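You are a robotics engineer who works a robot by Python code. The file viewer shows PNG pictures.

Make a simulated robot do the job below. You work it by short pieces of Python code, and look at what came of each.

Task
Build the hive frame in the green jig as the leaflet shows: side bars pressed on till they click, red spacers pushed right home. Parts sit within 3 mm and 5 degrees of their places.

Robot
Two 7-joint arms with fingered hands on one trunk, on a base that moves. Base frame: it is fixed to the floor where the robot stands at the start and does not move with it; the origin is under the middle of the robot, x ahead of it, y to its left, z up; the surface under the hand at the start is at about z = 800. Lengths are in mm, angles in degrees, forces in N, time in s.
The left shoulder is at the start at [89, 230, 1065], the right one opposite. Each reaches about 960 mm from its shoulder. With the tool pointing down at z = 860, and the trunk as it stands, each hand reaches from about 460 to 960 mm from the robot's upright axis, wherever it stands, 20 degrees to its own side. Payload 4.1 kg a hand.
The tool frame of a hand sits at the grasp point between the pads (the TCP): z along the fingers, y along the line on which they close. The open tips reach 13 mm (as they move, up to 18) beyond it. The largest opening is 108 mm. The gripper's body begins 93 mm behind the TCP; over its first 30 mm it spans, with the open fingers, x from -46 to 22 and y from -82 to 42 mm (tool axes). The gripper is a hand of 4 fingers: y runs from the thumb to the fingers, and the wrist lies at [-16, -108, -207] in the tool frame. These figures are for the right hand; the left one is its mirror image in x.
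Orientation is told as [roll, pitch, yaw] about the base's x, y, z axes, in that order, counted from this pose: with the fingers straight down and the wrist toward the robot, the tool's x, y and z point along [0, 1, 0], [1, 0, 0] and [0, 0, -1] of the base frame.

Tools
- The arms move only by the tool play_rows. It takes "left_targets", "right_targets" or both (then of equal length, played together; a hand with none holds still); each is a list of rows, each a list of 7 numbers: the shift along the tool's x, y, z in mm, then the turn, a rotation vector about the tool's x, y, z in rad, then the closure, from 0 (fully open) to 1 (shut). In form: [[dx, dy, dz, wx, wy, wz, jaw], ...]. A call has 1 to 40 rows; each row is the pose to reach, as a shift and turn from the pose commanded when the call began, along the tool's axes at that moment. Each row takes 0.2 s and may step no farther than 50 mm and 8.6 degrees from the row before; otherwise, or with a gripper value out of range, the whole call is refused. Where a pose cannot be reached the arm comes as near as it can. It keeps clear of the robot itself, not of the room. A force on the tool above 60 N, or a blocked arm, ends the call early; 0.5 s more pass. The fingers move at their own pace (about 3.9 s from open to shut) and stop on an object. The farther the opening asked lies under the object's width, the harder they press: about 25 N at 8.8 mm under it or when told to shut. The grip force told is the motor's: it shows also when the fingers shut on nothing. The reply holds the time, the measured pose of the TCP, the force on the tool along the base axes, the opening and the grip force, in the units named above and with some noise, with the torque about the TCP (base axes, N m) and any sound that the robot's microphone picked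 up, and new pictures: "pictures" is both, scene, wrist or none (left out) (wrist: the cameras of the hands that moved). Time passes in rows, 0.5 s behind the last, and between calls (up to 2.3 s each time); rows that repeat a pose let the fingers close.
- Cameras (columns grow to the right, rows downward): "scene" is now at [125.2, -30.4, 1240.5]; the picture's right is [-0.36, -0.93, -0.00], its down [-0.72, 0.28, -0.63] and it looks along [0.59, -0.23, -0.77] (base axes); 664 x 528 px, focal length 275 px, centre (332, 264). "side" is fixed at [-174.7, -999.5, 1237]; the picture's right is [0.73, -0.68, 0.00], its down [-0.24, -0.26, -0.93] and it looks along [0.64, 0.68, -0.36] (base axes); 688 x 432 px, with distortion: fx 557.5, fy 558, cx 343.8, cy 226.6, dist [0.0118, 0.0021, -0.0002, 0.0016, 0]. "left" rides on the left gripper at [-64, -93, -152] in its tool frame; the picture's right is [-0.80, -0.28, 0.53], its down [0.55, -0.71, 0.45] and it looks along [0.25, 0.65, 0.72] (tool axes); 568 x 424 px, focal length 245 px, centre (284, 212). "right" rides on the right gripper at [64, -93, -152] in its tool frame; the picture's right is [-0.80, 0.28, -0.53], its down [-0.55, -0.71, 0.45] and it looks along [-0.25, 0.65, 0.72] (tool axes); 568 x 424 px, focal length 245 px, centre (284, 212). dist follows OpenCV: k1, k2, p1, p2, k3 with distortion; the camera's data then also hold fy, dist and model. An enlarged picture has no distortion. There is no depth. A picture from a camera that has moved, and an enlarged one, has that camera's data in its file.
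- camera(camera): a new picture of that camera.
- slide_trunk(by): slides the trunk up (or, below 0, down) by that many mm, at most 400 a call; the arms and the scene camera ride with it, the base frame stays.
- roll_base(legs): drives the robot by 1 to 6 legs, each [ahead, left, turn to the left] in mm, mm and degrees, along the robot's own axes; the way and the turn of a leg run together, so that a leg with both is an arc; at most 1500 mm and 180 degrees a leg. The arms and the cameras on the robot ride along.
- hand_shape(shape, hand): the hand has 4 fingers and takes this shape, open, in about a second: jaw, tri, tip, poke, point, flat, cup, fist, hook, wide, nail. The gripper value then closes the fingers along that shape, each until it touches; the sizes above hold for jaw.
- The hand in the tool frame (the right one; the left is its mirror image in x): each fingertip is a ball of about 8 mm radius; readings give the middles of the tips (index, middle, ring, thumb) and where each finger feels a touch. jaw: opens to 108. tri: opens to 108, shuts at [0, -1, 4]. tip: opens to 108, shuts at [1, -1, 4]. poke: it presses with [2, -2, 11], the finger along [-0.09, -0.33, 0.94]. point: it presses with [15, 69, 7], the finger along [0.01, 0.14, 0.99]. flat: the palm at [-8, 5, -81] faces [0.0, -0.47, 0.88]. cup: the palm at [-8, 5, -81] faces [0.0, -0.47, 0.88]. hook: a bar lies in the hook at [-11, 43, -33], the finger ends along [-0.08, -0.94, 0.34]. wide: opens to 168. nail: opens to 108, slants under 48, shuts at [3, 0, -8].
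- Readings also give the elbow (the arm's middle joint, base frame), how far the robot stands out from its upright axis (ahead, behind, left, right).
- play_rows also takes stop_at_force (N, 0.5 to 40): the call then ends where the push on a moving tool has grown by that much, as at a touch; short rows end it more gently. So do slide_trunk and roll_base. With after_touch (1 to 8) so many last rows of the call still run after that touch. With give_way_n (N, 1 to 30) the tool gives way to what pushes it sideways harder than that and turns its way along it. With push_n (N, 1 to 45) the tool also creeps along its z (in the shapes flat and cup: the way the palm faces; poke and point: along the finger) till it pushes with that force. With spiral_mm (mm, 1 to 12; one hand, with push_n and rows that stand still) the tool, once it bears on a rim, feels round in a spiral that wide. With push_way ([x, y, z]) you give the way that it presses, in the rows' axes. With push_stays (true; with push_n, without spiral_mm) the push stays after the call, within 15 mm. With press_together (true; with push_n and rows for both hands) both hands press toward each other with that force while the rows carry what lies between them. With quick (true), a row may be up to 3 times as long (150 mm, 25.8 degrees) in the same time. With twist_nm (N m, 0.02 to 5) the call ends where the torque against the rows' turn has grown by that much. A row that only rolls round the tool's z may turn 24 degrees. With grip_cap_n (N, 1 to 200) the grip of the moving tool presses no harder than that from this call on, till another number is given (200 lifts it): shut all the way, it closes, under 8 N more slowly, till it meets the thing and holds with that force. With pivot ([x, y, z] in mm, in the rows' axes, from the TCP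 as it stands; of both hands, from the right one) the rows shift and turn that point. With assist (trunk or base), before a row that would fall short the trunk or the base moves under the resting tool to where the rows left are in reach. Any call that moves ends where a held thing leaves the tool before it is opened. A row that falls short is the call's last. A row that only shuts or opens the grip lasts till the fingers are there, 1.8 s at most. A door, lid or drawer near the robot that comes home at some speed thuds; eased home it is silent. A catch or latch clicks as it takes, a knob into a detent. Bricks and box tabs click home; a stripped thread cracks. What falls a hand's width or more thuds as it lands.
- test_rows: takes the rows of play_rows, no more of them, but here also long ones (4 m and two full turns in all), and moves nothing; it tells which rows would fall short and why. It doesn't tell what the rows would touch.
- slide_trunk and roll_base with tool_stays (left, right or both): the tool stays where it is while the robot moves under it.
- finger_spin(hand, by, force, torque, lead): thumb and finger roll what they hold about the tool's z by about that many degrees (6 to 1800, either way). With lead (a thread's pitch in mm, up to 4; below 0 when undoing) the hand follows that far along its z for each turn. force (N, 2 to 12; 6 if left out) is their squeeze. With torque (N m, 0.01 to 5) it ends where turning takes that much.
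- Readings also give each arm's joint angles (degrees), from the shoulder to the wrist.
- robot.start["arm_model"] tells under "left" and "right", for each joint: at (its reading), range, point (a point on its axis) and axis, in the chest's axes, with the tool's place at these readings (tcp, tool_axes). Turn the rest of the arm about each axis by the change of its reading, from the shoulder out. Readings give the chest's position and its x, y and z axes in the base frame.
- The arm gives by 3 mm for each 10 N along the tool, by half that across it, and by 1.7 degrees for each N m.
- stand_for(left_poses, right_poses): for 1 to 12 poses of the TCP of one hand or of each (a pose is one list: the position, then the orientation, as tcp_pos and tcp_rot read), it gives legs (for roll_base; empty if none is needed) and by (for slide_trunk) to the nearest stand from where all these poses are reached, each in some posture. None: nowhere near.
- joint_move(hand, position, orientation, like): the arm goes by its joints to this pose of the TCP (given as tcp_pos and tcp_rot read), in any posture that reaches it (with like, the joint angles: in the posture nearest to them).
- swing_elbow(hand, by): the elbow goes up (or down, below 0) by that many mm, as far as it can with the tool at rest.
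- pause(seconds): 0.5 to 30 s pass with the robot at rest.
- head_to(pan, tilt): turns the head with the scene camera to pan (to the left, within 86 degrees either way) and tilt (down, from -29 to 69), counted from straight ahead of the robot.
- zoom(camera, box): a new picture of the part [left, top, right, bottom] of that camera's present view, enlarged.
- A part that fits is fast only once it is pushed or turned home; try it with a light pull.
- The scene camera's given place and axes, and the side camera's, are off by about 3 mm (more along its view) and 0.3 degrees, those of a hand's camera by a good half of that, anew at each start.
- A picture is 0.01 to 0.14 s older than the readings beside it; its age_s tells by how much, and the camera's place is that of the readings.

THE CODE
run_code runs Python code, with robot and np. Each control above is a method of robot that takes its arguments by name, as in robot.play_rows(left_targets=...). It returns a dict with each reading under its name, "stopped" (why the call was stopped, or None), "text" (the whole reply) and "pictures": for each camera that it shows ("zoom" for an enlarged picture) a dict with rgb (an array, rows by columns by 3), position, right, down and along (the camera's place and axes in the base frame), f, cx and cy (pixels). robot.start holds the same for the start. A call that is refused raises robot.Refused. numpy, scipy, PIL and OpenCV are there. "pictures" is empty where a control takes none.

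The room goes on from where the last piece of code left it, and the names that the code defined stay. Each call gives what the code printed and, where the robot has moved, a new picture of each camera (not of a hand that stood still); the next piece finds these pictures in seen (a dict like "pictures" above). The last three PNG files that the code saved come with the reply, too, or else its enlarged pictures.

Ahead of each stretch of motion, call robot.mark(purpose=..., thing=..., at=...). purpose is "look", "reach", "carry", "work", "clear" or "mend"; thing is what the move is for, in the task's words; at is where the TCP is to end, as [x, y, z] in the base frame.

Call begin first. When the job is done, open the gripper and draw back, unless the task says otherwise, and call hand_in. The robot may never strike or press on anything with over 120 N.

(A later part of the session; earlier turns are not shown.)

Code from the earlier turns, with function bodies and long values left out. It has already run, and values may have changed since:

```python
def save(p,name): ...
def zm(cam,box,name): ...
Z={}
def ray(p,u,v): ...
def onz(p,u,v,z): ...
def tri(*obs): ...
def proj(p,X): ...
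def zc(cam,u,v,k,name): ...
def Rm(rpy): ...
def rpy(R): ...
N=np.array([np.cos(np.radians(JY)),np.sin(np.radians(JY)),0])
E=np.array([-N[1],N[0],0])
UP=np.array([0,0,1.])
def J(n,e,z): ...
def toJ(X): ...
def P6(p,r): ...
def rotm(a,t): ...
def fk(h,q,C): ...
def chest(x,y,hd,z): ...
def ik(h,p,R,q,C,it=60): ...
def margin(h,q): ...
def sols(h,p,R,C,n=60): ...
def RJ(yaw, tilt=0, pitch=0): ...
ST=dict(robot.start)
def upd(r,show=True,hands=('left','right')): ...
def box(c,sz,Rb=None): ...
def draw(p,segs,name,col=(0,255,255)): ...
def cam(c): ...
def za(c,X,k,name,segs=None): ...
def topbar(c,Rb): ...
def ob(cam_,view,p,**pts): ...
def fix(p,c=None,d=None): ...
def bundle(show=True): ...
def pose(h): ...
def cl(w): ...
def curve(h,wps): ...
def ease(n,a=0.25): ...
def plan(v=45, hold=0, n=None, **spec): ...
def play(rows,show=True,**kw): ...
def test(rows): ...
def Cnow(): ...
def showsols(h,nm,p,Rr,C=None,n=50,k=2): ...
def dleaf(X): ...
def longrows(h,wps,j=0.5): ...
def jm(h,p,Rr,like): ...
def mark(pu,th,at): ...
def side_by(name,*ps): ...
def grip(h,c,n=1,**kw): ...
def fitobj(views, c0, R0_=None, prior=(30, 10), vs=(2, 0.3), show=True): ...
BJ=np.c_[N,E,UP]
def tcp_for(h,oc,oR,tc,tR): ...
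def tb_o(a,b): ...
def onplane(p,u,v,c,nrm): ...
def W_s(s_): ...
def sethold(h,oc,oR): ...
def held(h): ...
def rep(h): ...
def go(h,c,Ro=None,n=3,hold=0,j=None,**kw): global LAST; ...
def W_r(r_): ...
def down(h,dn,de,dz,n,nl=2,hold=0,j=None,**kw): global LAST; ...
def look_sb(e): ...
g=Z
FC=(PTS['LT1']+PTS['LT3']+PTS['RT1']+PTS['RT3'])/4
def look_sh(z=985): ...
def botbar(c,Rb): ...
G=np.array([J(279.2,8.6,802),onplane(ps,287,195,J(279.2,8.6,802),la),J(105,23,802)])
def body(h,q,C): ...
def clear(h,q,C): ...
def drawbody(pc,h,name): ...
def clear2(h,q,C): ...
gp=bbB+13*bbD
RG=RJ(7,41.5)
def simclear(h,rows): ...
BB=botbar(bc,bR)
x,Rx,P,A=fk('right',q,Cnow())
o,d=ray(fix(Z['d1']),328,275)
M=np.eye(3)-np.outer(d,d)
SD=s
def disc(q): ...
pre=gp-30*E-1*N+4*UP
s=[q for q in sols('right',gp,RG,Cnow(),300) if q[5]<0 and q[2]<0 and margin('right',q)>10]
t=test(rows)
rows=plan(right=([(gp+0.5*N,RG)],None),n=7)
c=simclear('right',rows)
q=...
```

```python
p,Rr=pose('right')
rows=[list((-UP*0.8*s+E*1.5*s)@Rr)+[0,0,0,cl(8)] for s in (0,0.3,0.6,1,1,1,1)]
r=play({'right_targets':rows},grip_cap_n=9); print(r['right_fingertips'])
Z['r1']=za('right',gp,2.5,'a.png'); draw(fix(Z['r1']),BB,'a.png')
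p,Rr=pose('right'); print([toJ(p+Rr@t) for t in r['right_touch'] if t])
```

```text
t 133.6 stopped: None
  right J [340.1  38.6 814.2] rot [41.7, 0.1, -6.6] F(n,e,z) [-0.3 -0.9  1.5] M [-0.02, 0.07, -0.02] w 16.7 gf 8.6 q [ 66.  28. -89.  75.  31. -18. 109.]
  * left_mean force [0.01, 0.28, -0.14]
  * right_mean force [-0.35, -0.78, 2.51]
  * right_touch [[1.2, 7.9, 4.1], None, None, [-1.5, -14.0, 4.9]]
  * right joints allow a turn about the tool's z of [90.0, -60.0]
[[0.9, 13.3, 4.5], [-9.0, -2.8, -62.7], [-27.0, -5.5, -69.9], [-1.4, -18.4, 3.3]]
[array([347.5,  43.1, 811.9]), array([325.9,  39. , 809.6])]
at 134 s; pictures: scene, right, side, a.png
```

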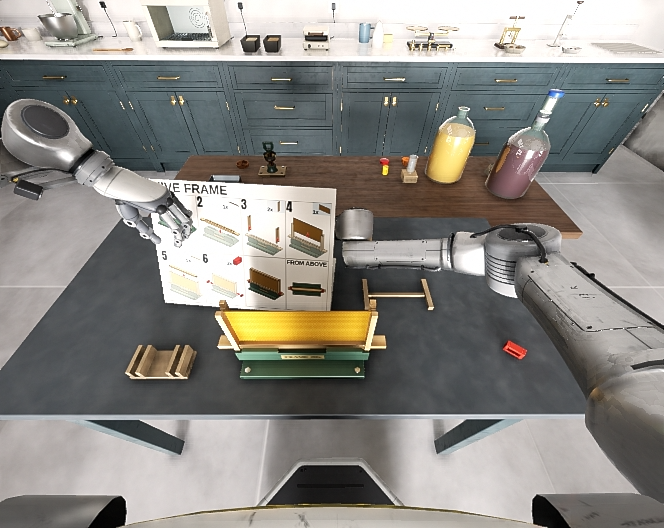

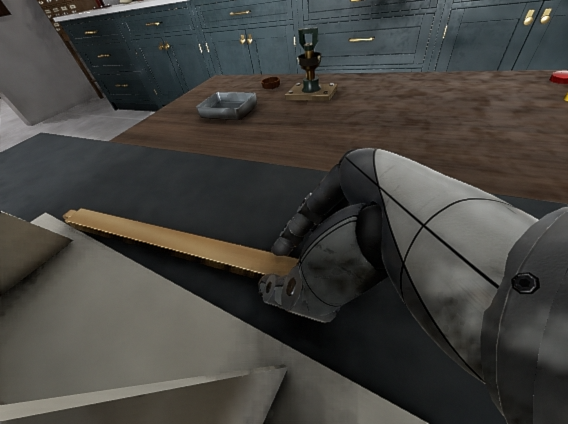

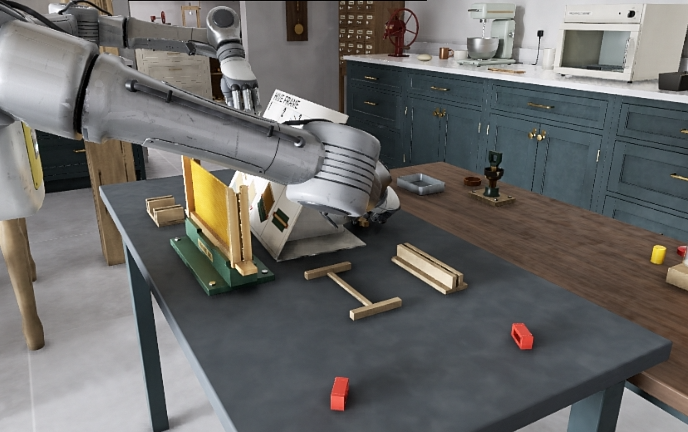

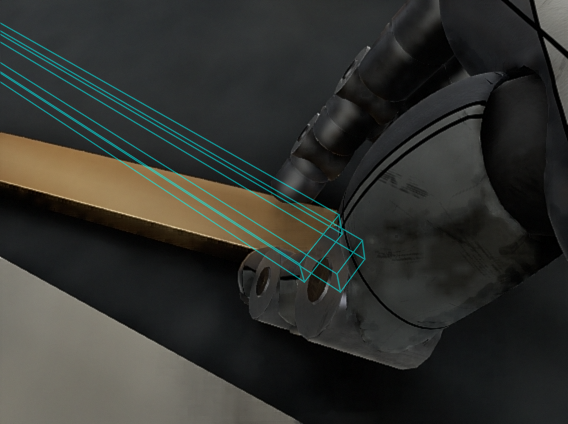

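```python
p,Rr=pose('right')
rows=plan(right=([(J(346,30,816.5),RJ(6,41.5)),(J(372,-40,817),RJ(2,41.5)),(J(388,-160,817),RJ(0,41.5)),(J(388,-320,816),RJ(0,41.5))],None),v=22); t=test(rows); c=simclear('right',rows)
if 'short' not in t['text']:
    mark('carry','bottom bar',J(388,-320,816))
    r=play(rows); print(r['right_fingertips'])
    Z['s1']=za('scene',J(388,-200,805),4.5,'a.png')
```

```text
21 rows: every row is in reach
right fingertips at the last pose, as now bent (base frame): [[630.0, -532.0, 814.0], [602.0, -578.0, 857.0], [596.0, -596.0, 851.0], [599.0, -527.0, 813.0]]
[17 38 20 19] [348, 337, 289, 321] [  72.   53. -114.   67.   44.   17.  108.]
t 138.3 stopped: None
  right J [ 389.1 -321.8  815.4] rot [41.1, 0.1, -13.2] F(n,e,z) [-0.8 -0.6  0.5] M [-0.04, 0.01, -0.05] w 17.8 gf 4.3 q [  72.   54. -114.   69.   44.   16.  107.]
  * right_touch [[0.7, 8.6, 5.5], None, None, [-0.3, -12.8, 2.3]]
  * right joints allow a turn about the tool's z of [30.0, -40.0]
[[1.2, 13.9, 5.1], [-9.2, -2.9, -60.5], [-26.6, -6.3, -68.2], [-1.5, -19.5, 2.4]]
at 138 s; pictures: scene, right, side, a.png
```

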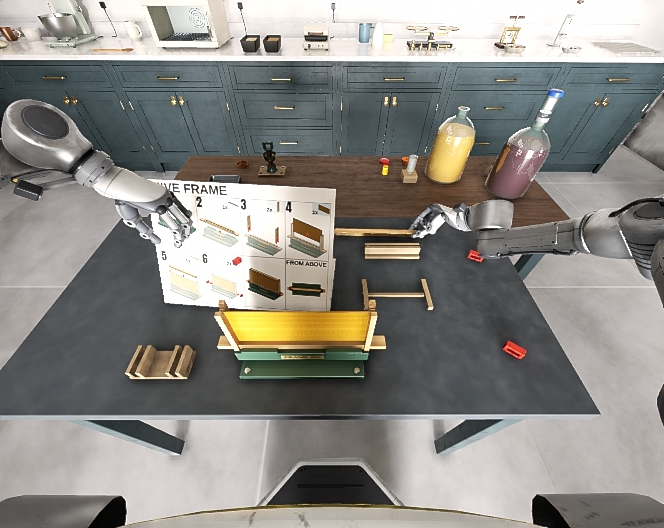

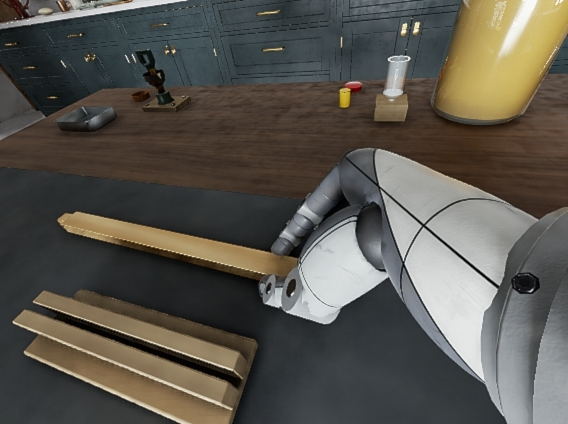

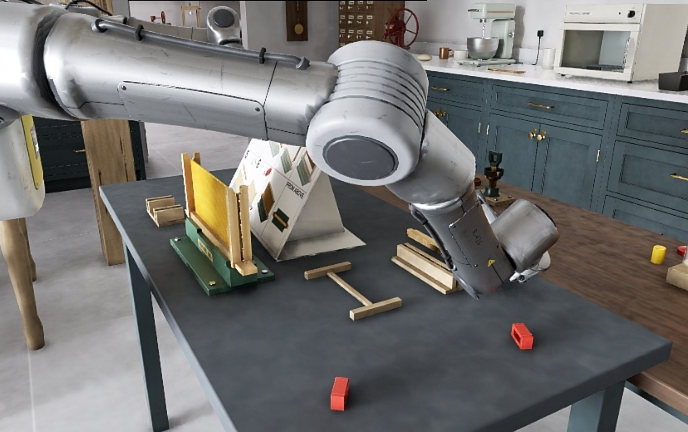

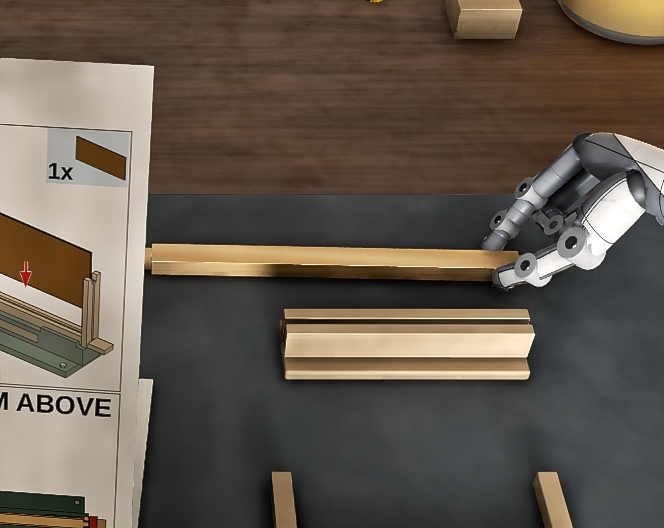

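```python
mark('clear','bottom bar',pose('right')[0])
r=grip('right',cl(44),show=False)
Z['s1']=za('scene',J(388,-200,805),6,'a.png')
Z['r1']=zc('right',80,222,6,'b.png'); Z['r2']=zc('right',280,265,6,'b.png'); side_by('b.png',Z['r1'],Z['r2'])
```

```text
tips [[0.6, 29.1, 5.1], [-8.7, -3.6, -51.2], [-27.4, -7.1, -59.9], [-2.9, -31.2, 3.1]]
at 140 s; pictures: scene, right, side, a.png, b.png
```

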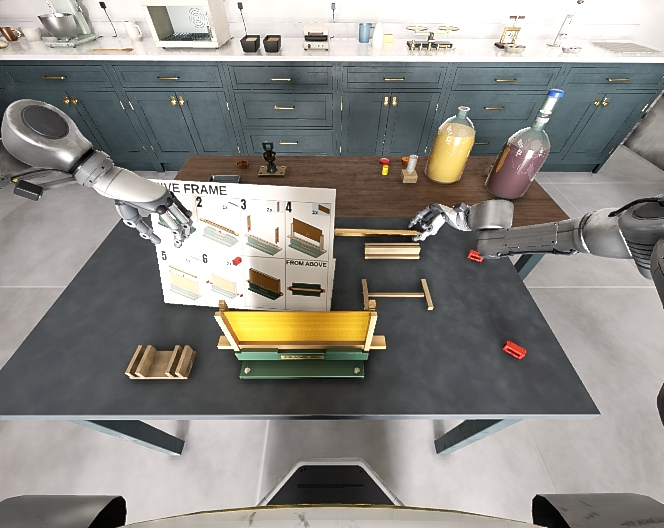

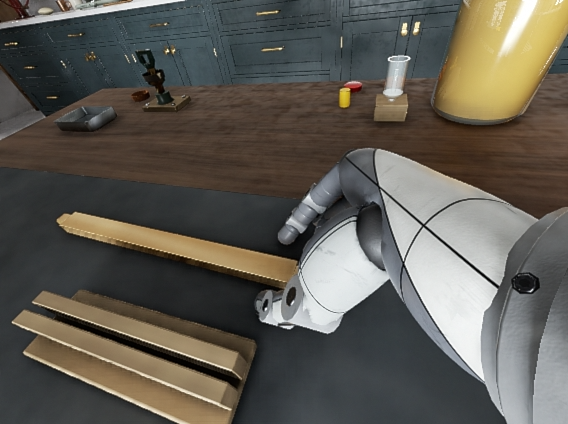

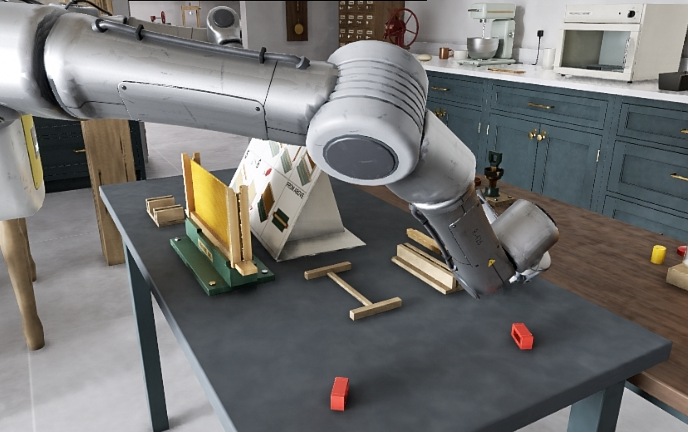

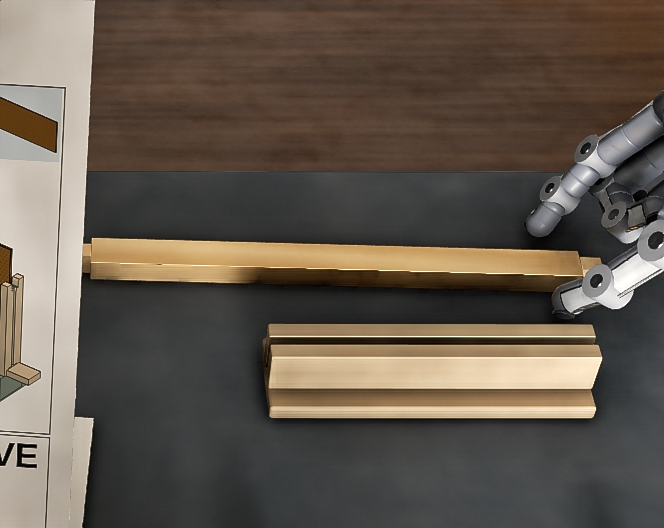

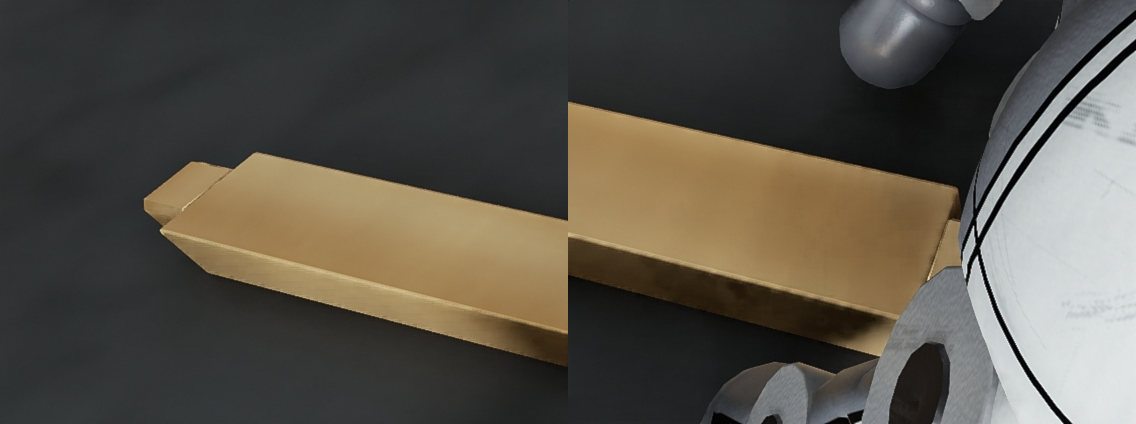

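```python
a,b,s_=Z['r1'],Z['r2'],Z['s1']
views=[('right',[(a,'o',(10,129,12),(255,152)),(a,'o',(-10,129,12),(160,230)),(a,'o',(-10,129,0),(208,273)),(b,'o',(10,-129,12),(957-568,187))]),
 ('scene',[(s_,'o',(10,129,12),(92,238)),(s_,'o',(-10,129,12),(91,261)),(s_,'o',(-10,129,0),(91,278)),(s_,'o',(10,-129,12),(577,252)),(s_,'o',(-10,-129,12),(583,275))])]
bc,bR=fitobj(views,np.array([392,-203,799.8]),prior=(20,20,.5,.05,.05,5),vs=(1.2,.2))
byaw=np.degrees(np.arctan2(bR[:,0]@E,bR[:,0]@N)); gp=bc.copy(); gp[2]=813.5
p,Rr=pose('right'); RG=RJ(byaw)
wps=[(p+[0,0,25],Rr),(gp+[0,0,45]-30*E,RJ(byaw,8)),(gp+[0,0,10],RG)]
rows=plan(right=(wps,None),v=26); t=test(rows); c=simclear('right',rows)
test(longrows('right',wps+[(gp,RG),(J(380,-250,900),RG),(J(200,-250,1010),RJ(0)),(J(100,-3,1010),RJ(0)),(J(100,-3,983),RJ(0))]));
```

```text
centre [ 390.9  -204.88  799.59] rot(n,e,z) [ 0.01  0.   -2.32] sd [1.12 0.91 0.47 0.05 0.05 0.17] 
 views [ 0.46 -0.76  0.04  0.06  0.08 -0.02 -0.06 -0.   -0.18  0.01 -0.   -0.  ] 
 res [[1.3, -1.1], [-2.1, 0.2], [0.8, 0.9], [-0.0, -0.1], [-0.5, -1.4], [-0.7, 0.7], [-1.0, 0.7], [0.9, -1.3], [1.2, 1.2]]
13 rows: every row is in reach
right fingertips at the last pose, as now bent (base frame): [[674.0, -427.0, 820.0], [639.0, -427.0, 875.0], [632.0, -444.0, 884.0], [615.0, -414.0, 821.0]]
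[104 111  80 206] [104, 111, 80, 206] [  97.   34. -134.   82.   49.  -28.  111.]
8 rows: every row is in reach
right fingertips at the last pose, as now bent (base frame): [[438.0, -163.0, 979.0], [403.0, -164.0, 1035.0], [396.0, -181.0, 1044.0], [378.0, -152.0, 981.0]]
at 140 s; pictures: scene, side
```

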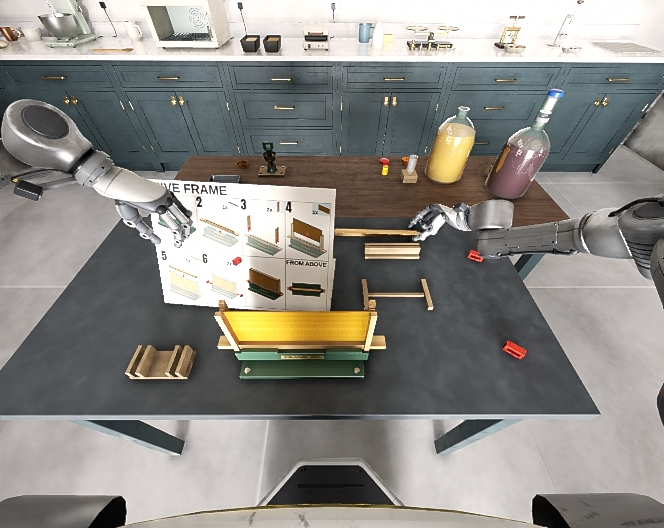

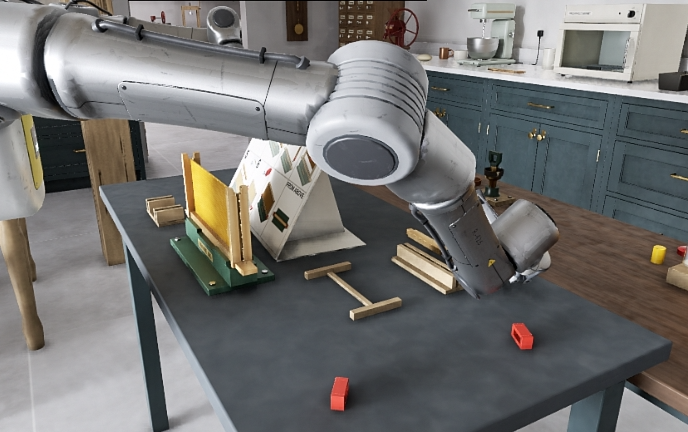

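```python
mark('reach','bottom bar',gp)
r=play(rows)
BB=box(bc+6*UP,[20,258,12],bR)
Z['r1']=cam('right'); draw(fix(Z['r1'],'right'),BB,'a.png')
r=play(plan(right=([(gp-0.5*UP,RG)],None),n=5),stop_at_force=2.5)
Z['r1']=za('right',gp+40*E,2,'b.png'); draw(fix(Z['r1']),BB,'b.png')
```

```text
t 142.9 stopped: None
  right J [ 390.6 -203.2  824.9] rot [0.3, 0.1, -15.8] F(n,e,z) [ 0.5  0.2 -0.8] M [0.04, -0.03, -0.01] w 42.3 gf 0.1 q [  92.   37. -124.   83.   50.  -34.  103.]
  * right joints allow a turn about the tool's z of [80.0, -80.0]
t 144.3 stopped: None
  right J [ 393.4 -205.3  814. ] rot [-0.1, -0.4, -15.9] F(n,e,z) [ 0.  -0.6  2.3] M [0.0, -0.04, 0.0] w 43.0 gf 0.1 q [  90.   36. -124.   81.   48.  -35.  104.]
  * right_touch [[2.4, 31.7, 13.9], None, None, None]
  * right joints allow a turn about the tool's z of [80.0, -80.0]
at 144 s; pictures: scene, right, side, a.png, b.png
```

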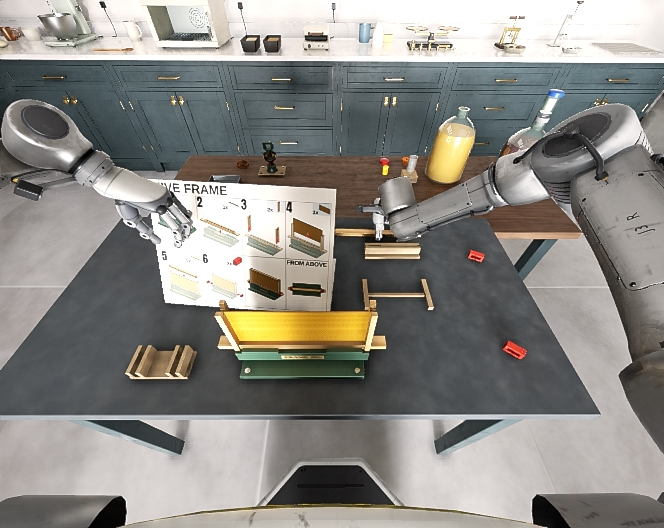

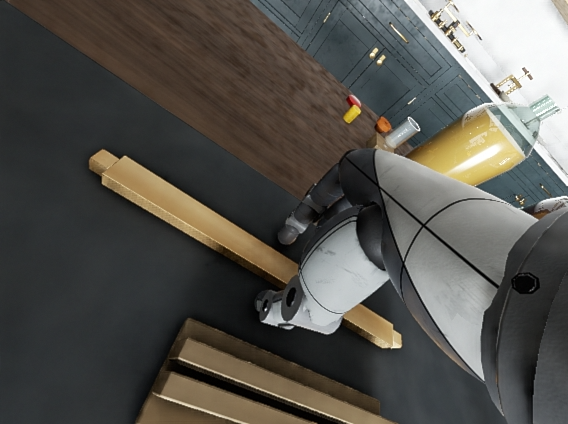

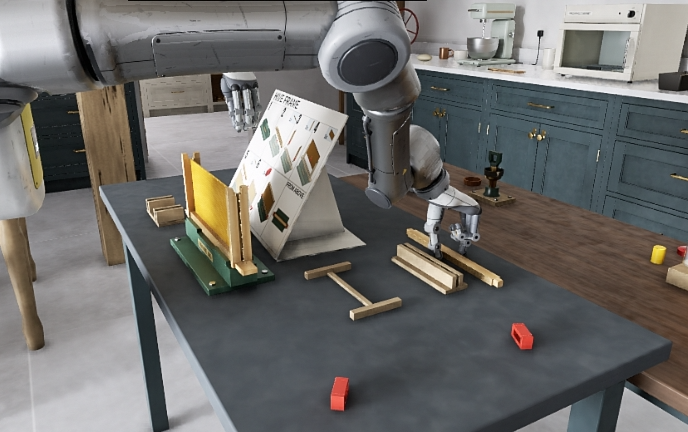

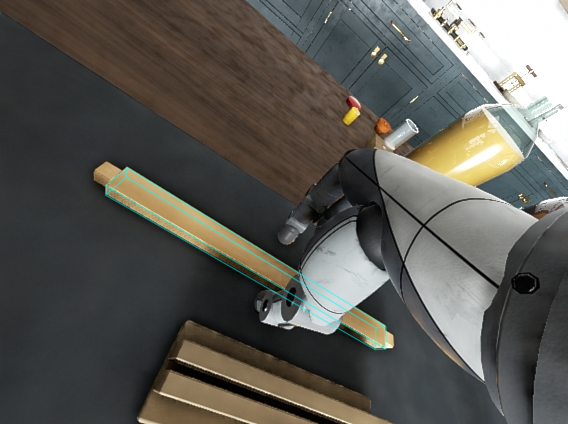

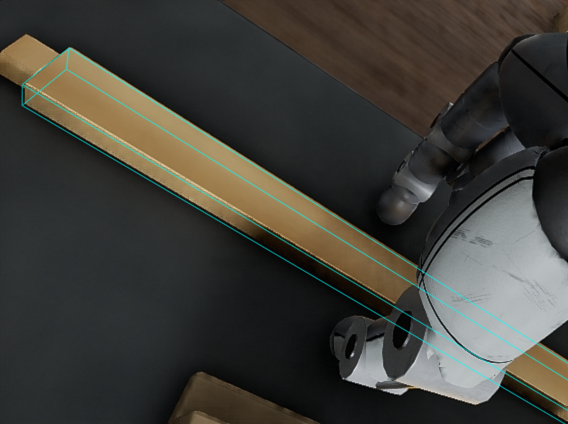

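```python
r=grip('right',1.0,grip_cap_n=10)
p,Rr=pose('right'); print([toJ(p+Rr@t) for t in r['right_touch'] if t])
if 13<r['right_grip_width']<23:
    rows=plan(right=([(p+[0,0,18],Rr),(J(388,-240,880),Rr),(J(300,-250,1015),RJ(0))],None),v=22); t=test(rows)
    if 'short' not in t['text']:
        mark('carry','bottom bar',J(0,-3,984))
        r=play(rows); print(r['right_fingertips'])
```

```text
t 146.4 stopped: None
  right J [ 391.9 -204.9  812.9] rot [-0.1, -0.3, -15.8] F(n,e,z) [-0.1 -0.4  1.9] M [0.0, 0.06, 0.01] w 19.7 gf 9.7 q [  90.   36. -124.   81.   48.  -35.  104.]
  * left_mean force [0.03, 0.1, -0.06]
  * right_mean force [0.38, 0.06, 2.68]
  * right_touch [[1.0, 8.7, 3.4], None, None, [-0.2, -13.5, 4.4]]
  * right joints allow a turn about the tool's z of [80.0, -80.0]
  tips [[0.5, 11.9, 3.2], [-8.7, -2.9, -55.1], [-26.5, -8.2, -64.1], [-1.3, -18.7, 3.8]]
[array([ 400.7, -204.2,  809.5]), array([ 378.4, -204.5,  808.4])]
14 rows: every row is in reach
right fingertips at the last pose, as now bent (base frame): [[558.0, -446.0, 1012.0], [541.0, -452.0, 1071.0], [533.0, -469.0, 1080.0], [527.0, -441.0, 1012.0]]
t 149.7 stopped: None
  right J [ 301.3 -250.8 1014. ] rot [-0.1, 0.1, -13.7] F(n,e,z) [ 0.2  0.7 -0.7] M [0.0, -0.02, -0.02] w 18.7 gf 9.9 q [ 112.   60. -122.  113.   59.  -44.   94.]
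  * right_touch [[1.5, 7.8, 3.5], None, None, [0.9, -12.3, 2.9]]
  * right joints allow a turn about the tool's z of [150.0, -30.0]
[[1.0, 12.9, 4.0], [-9.0, -1.7, -62.5], [-27.8, -5.4, -71.3], [-0.1, -18.2, 3.2]]
at 150 s; pictures: scene, right, side
```

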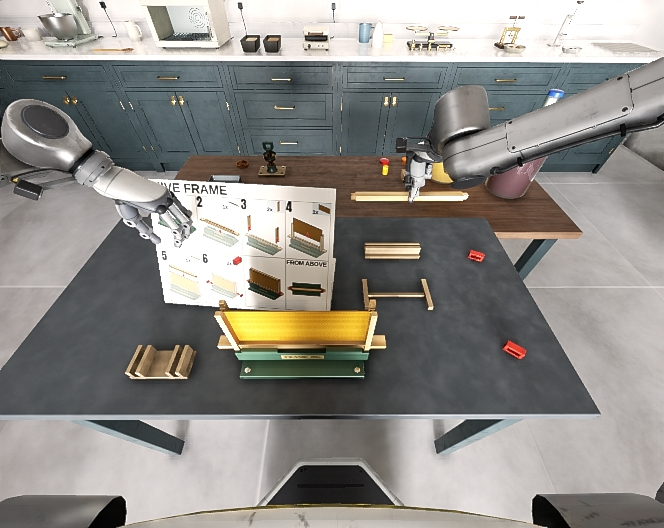

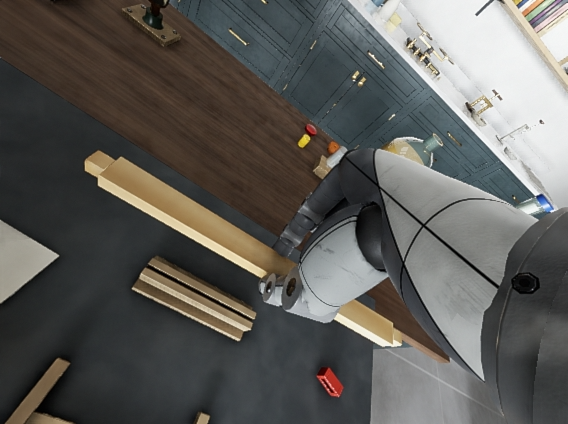

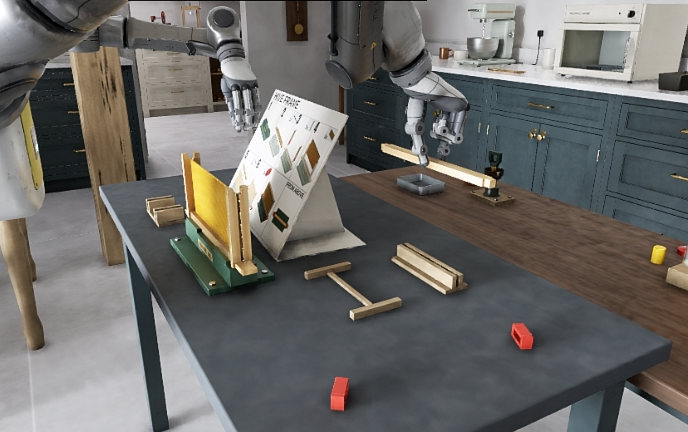

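```python
r=upd(robot.roll_base(legs=[[-101,0,0]]),True,['right'])
rows=plan(right=([(J(90,-200,1022),RJ(0)),(J(12,-30,1016),RJ(0)),(J(2,-3,1002),RJ(0))],None),v=28); t=test(rows)
if 'short' not in t['text']:
    r=play(rows); print(r['right_fingertips'])
    look_sh(960)
```

```text
t 151.4 stopped: None
  right J [ 197.6 -249.7 1013.8] rot [-0.1, 0.2, -13.7] F(n,e,z) [ 0.1  0.  -1.1] M [-0.01, 0.01, 0.02] w 18.4 gf 9.9 q [ 112.   60. -122.  113.   59.  -44.   94.]
  * right_touch [[0.7, 7.1, 4.1], None, None, [0.2, -12.0, 3.1]]
15 rows: every row is in reach
right fingertips at the last pose, as now bent (base frame): [[327.0, -137.0, 999.0], [310.0, -143.0, 1066.0], [303.0, -160.0, 1074.0], [296.0, -132.0, 1000.0]]
t 154.9 stopped: None
  right J [   2.3   -3.2 1002.9] rot [0.0, 0.0, -13.4] F(n,e,z) [-0.4 -0.1 -0.8] M [-0.03, 0.02, 0.02] w 18.7 gf 9.8 q [ 119.   32. -109.  132.   61.  -69.  133.]
  * right_touch [[0.9, 8.1, 4.0], None, None, [-0.4, -12.7, 3.5]]
  * right joints allow a turn about the tool's z of [70.0, -200.0]
[[1.0, 12.9, 4.0], [-9.0, -1.7, -62.5], [-27.8, -5.4, -71.3], [-1.1, -18.4, 2.9]]
at 155 s; pictures: scene, right, left, side, a.png, b.png, c.png
```

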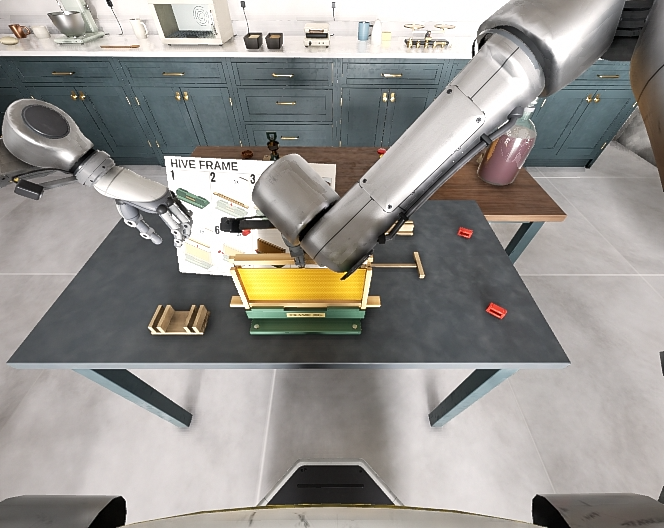

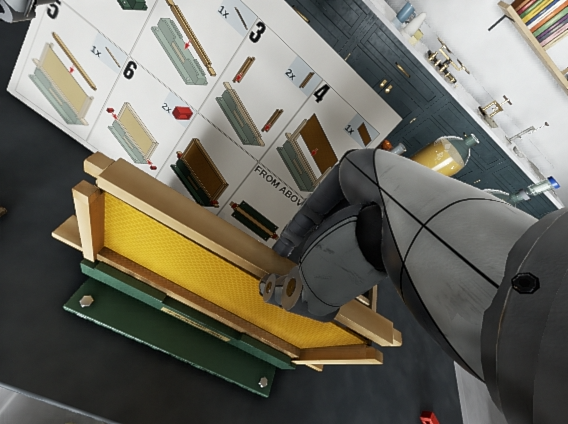

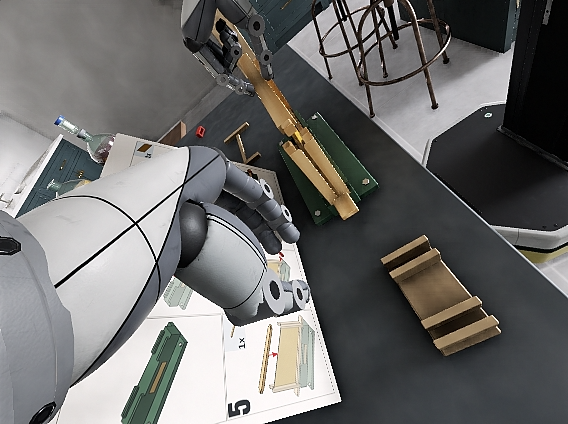

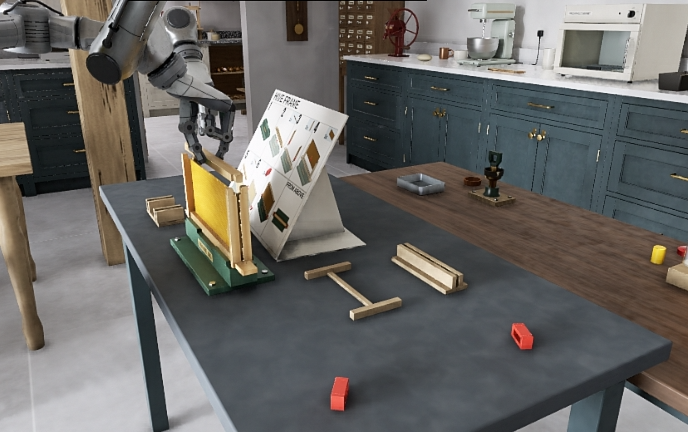

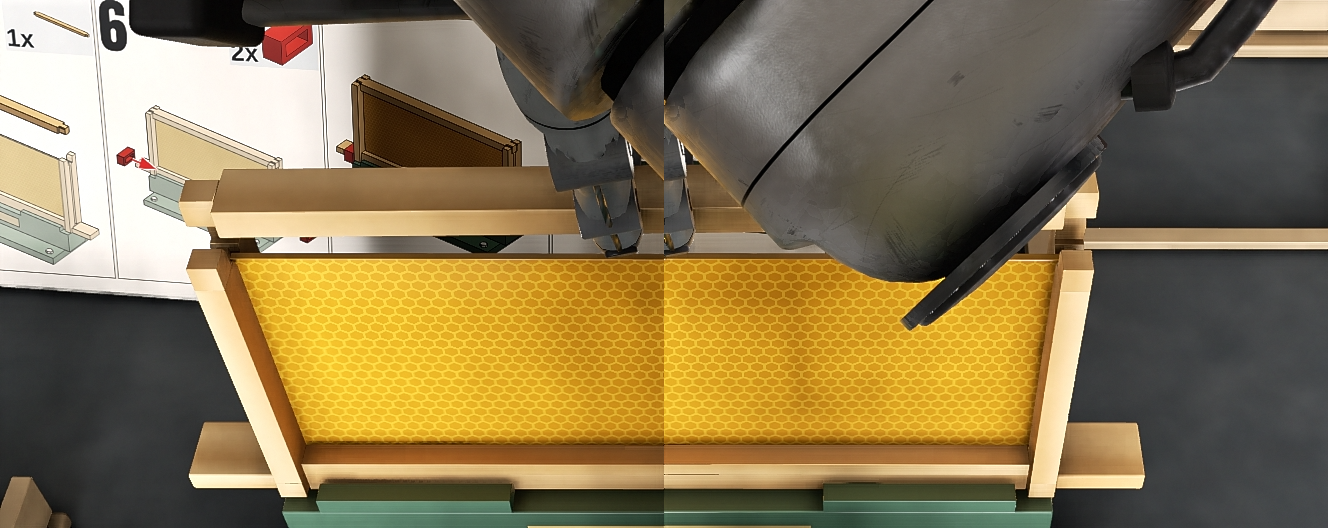

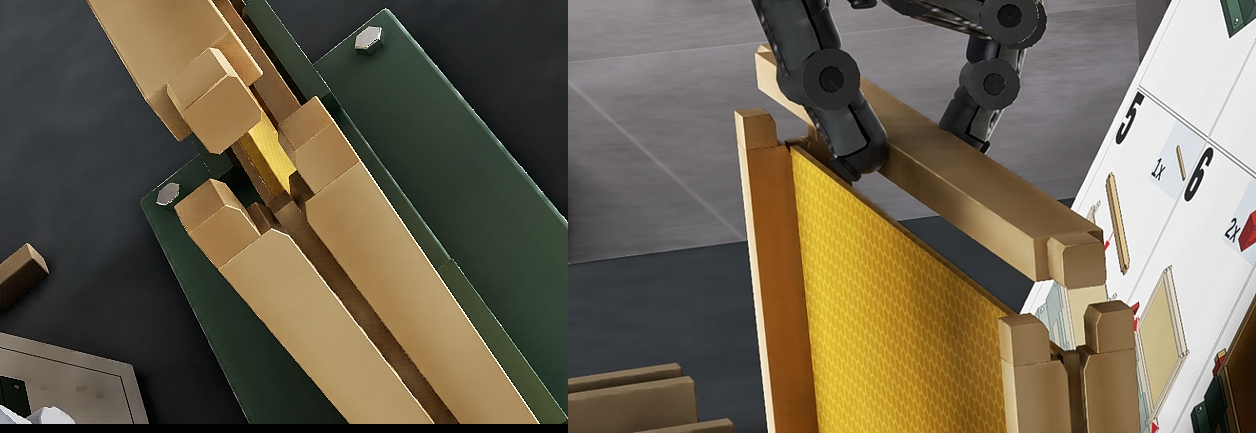

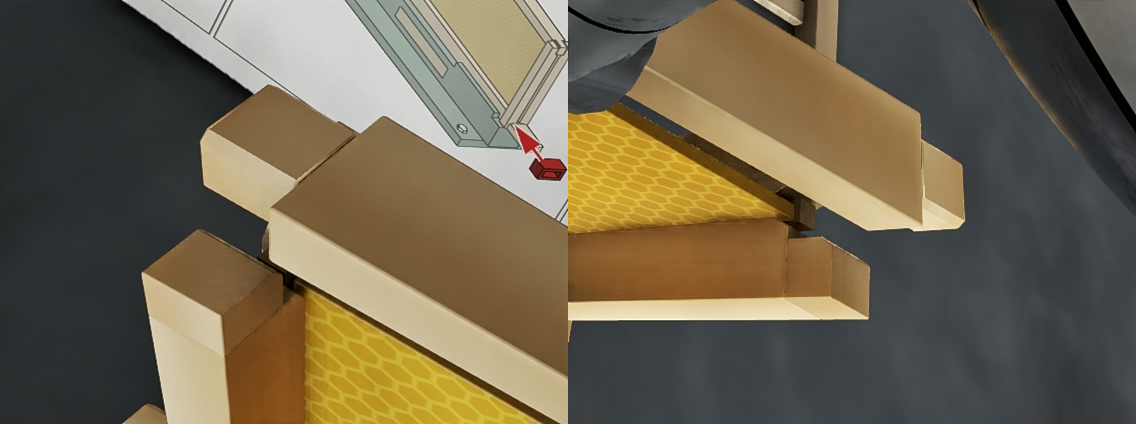

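```python
views=[('scene',[(g['sL'],'w','LT1',(186,270)),(g['sL'],'w','LT2',(216,270)),(g['sR'],'w','RT1',(1093-664,270)),(g['sR'],'w','RT2',(1063-664,270)),
  (g['sL'],'o',(-10,129,12),(211,211)),(g['sL'],'o',(10,129,12),(223,170)),(g['sL'],'o',(-10,129,0),(221,239))]),
('left',[(g['l1'],'w','LT1',(333,121)),(g['l1'],'w','LT2',(316,96)),(g['l1'],'w','LT4',(174,205)),(g['l1'],'w','bNR',(369,37)),(g['l1'],'o',(-10,129,0),(263,75)),(g['l1'],'o',(10,129,0),(178,141))]),
('right',[(g['r1'],'w','LT1',(141,273)),(g['r1'],'w','LT2',(221,317)),(g['r2'],'w','RT1',(870-568,319)),(g['r2'],'w','RT2',(832-568,296)),(seen['right'],'w','bNL',(86,300)),(g['r1'],'o',(-10,129,12),(269,207)),(g['r1'],'o',(10,129,12),(385,115)),(g['r1'],'o',(-10,129,0),(270,259)),(g['r2'],'o',(-10,-129,12),(923-568,226)),(g['r2'],'o',(10,-129,12),(920-568,112)),(g['r2'],'o',(-10,-129,0),(868-568,231))]),
('side',[(g['d1'],'w','LT2',(174,117)),(g['d1'],'w','RT1',(443,326)),(g['d1'],'o',(-10,-129,12),(1034-568,240)),(g['d1'],'o',(-10,-129,0),(1037-568,282)),(g['d1'],'o',(10,-129,12),(1102-568,231))])]
oc,oR=fitobj(views,np.array([0,-2,990.])); sethold('right',oc,oR)
print(toJ(oc+oR@[0,135,0]),toJ(oc+oR@[0,-135,0]),toJ(FC))
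```

```text
centre [  0.82  -3.55 989.47] rot(n,e,z) [0.38 0.56 1.18] sd [0.13 0.13 0.16 0.07 0.51 0.06] 
 views [ 0.06 -0.1  -0.25  0.02  0.    0.03  1.08  0.59  0.53 -0.01 -0.04 -0.07  0.62  0.87  0.8   0.07 -0.08  0.14 -0.02  0.05 -0.   -0.01 -0.   -0.  ] 
 res [[-0.2, 0.0], [0.3, -0.0], [0.6, 0.0], [0.5, 0.6], [-0.6, 1.9], [0.7, -1.8], [-1.3, -1.0], [0.5, 0.4], [-0.8, 0.1], [-0.4, -0.9], [-0.2, -0.1], [-0.1, -1.1], [1.0, 1.7], [0.5, 0.0], [-0.9, -0.2], [0.1, -1.1], [-0.9, 1.4], [0.9, 1.1], [0.2, 0.4], [0.7, -2.2], [-0.3, 1.6], [0.6, 0.4], [0.5, -0.5], [-0.8, -0.2], [0.9, -0.2], [-0.7, 0.1], [-1.1, -0.2], [-1.3, 1.8], [3.0, -0.8]]
[ -2.  131.4 990.4] [   3.6 -138.5  988.6] [ -0.4  -2.6 981.1]
at 155 s; pictures: none, as the robot has not moved
```

```python
r=go('right',J(-0.4,-2.6,983.5),n=4,stop_at_force=3); print(r['right_fingertips'])
look_sh(960)
```

```text
held [  1.   -2.9 984.2] rot [ 0.1 -0.1 -0.1] F [-0.6 -0.4 -0.7] None []
[[1.0, 12.9, 4.0], [-9.0, -1.7, -62.5], [-27.8, -5.4, -71.3], [-1.1, -18.4, 2.9]]
at 156 s; pictures: scene, right, side, a.png, b.png, c.png
```

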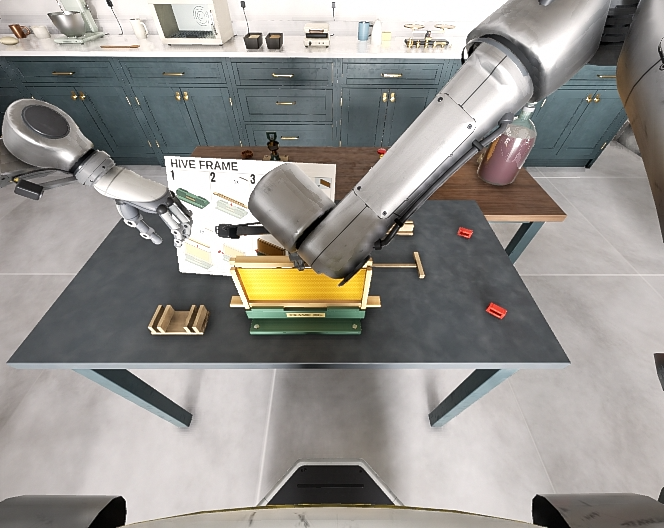

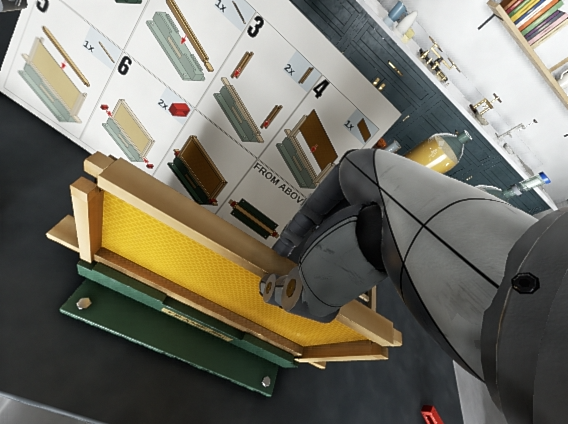

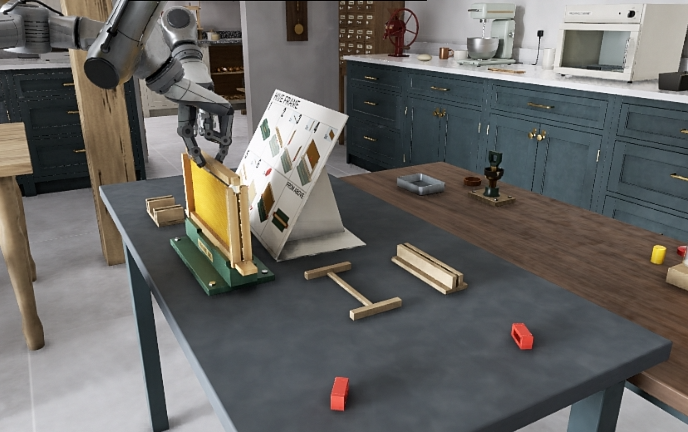

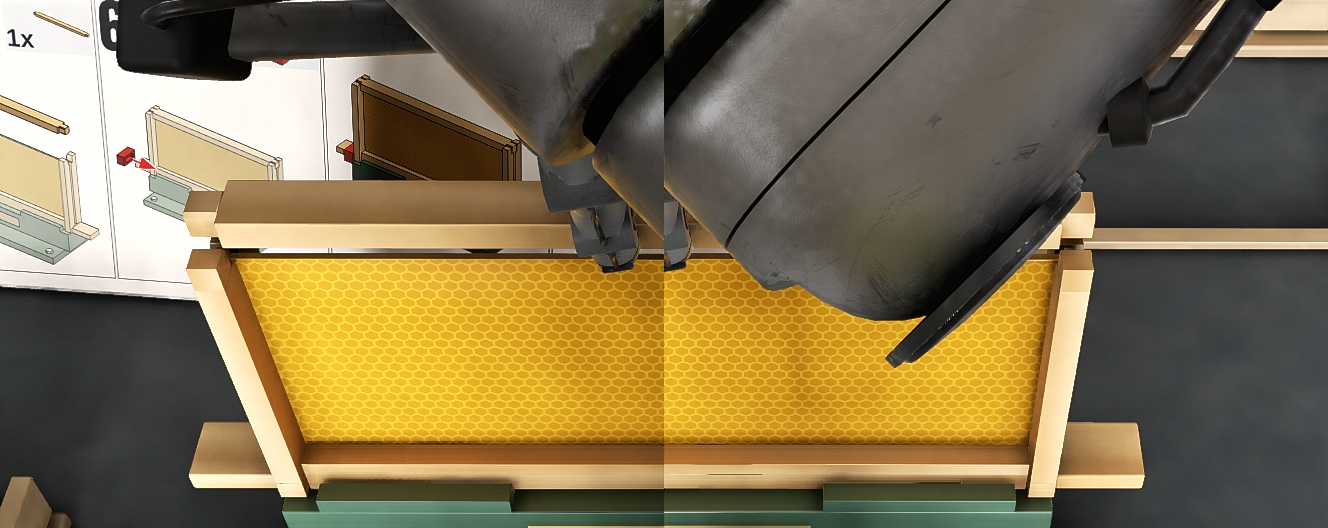

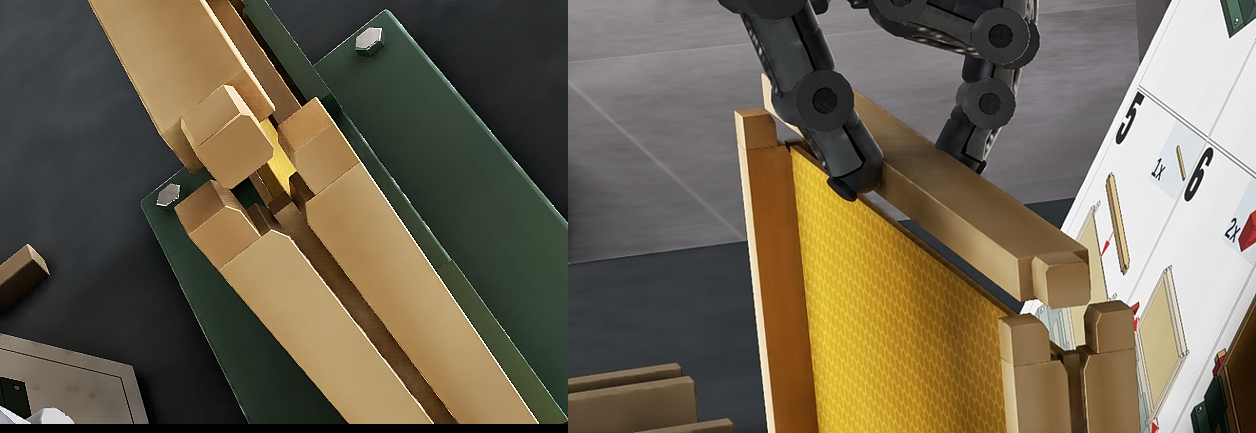

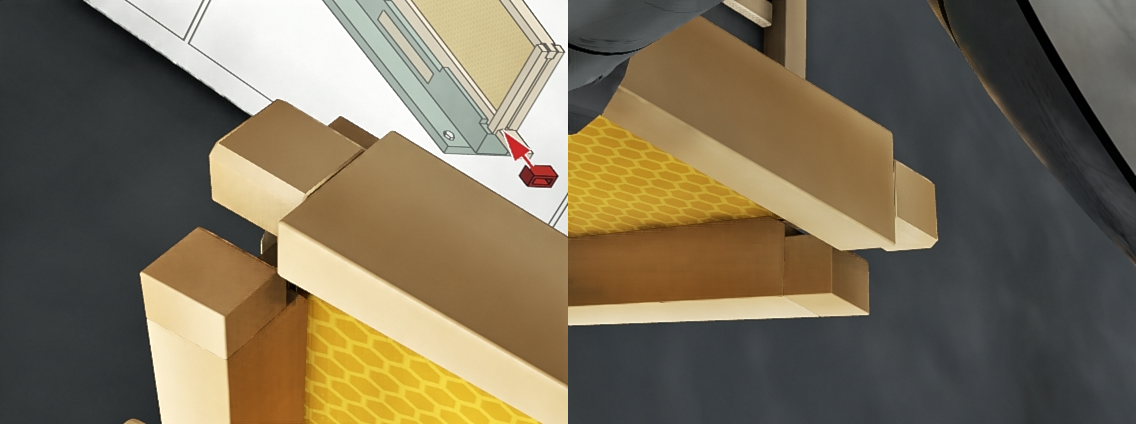

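```python
views=[('scene',[(g['sL'],'w','LT1',(186,270)),(g['sL'],'w','LT2',(216,270)),(g['sR'],'w','RT1',(1093-664,270)),(g['sR'],'w','RT2',(1063-664,270)),
  (g['sL'],'o',(-10,129,12),(214,222)),(g['sL'],'o',(10,129,12),(226,181)),(g['sL'],'o',(-10,129,0),(223,249))]),
('left',[(g['l1'],'w','LT1',(334,122)),(g['l1'],'w','LT2',(316,97)),(g['l1'],'w','LT4',(174,206)),(g['l1'],'w','bNR',(369,38)),(g['l1'],'o',(-10,129,0),(275,109)),(g['l1'],'o',(10,129,0),(191,174))]),
('right',[(g['r1'],'w','LT1',(139,273)),(g['r1'],'w','LT2',(224,319)),(g['r2'],'w','RT1',(869-568,315)),(g['r2'],'w','RT2',(832-568,293)),(seen['right'],'w','bNL',(83,302)),(g['r1'],'o',(-10,129,12),(278,222)),(g['r1'],'o',(10,129,12),(392,130)),(g['r1'],'o',(-10,129,0),(279,274)),(g['r2'],'o',(-10,-129,12),(895-568,245)),(g['r2'],'o',(10,-129,12),(892-568,132)),(g['r2'],'o',(-10,-129,0),(840-568,250))]),
('side',[(g['d1'],'w','LT2',(174,117)),(g['d1'],'w','RT1',(443,326)),(g['d1'],'o',(-10,-129,12),(1019-568,260)),(g['d1'],'o',(-10,-129,0),(1022-568,302)),(g['d1'],'o',(10,-129,12),(1088-568,251))])]
oc,oR=fitobj(views,np.array([0,-2,984.])); sethold('right',oc,oR)
print(toJ(oc+oR@[0,135,0]),toJ(oc+oR@[0,-135,0]))
d=toJ(FC)[:2]-toJ(oc)[:2]; print(d)
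if np.abs(d).max()<2:
    mark('work','bottom bar',J(1,-3,982))
    r=down('right',d[0],d[1],967.5-oc[2],11,stop_at_force=5); print(r['right_moment'])
    look_sh(960)
```

```text
centre [ -0.33  -2.79 983.56] rot(n,e,z) [-0.04  0.02 -0.09] sd [0.13 0.12 0.15 0.07 0.5  0.06] 
 views [ 0.09 -0.07 -0.15  0.02  0.01  0.04  0.99  0.34  0.92  0.   -0.05 -0.    1.    0.73  0.1  -0.04 -0.1   0.05 -0.02  0.03 -0.   -0.    0.   -0.  ] 
 res [[-0.7, 0.1], [-0.2, 0.0], [0.4, 0.0], [0.2, 0.6], [-0.7, 1.8], [1.6, -2.1], [-0.2, -0.8], [-0.2, 0.3], [-0.5, 0.0], [-0.2, -0.7], [-0.2, -0.1], [0.6, -0.1], [0.7, 0.4], [0.6, 0.5], [-0.8, -0.5], [0.5, -1.2], [-0.9, 1.4], [1.0, 1.5], [-0.2, 0.1], [2.3, -2.1], [-1.1, 1.6], [0.7, 0.6], [0.0, -1.3], [-0.8, 0.3], [0.9, -0.0], [-0.8, 0.3], [-1.2, -0.2], [-0.9, 1.7], [2.5, -1.3]]
[ -0.1 132.2 983.5] [  -0.6 -137.8  983.6]
[-0.1  0.2]
   held [ -1.2  -3.3 969.3] rot [-0.   0.  -0.1] F [0.9 0.7 1.4] stopped in row 11 (right  []
[-0.02, -0.01, 0.01]
at 159 s; pictures: scene, right, side, a.png, b.png, c.png
```

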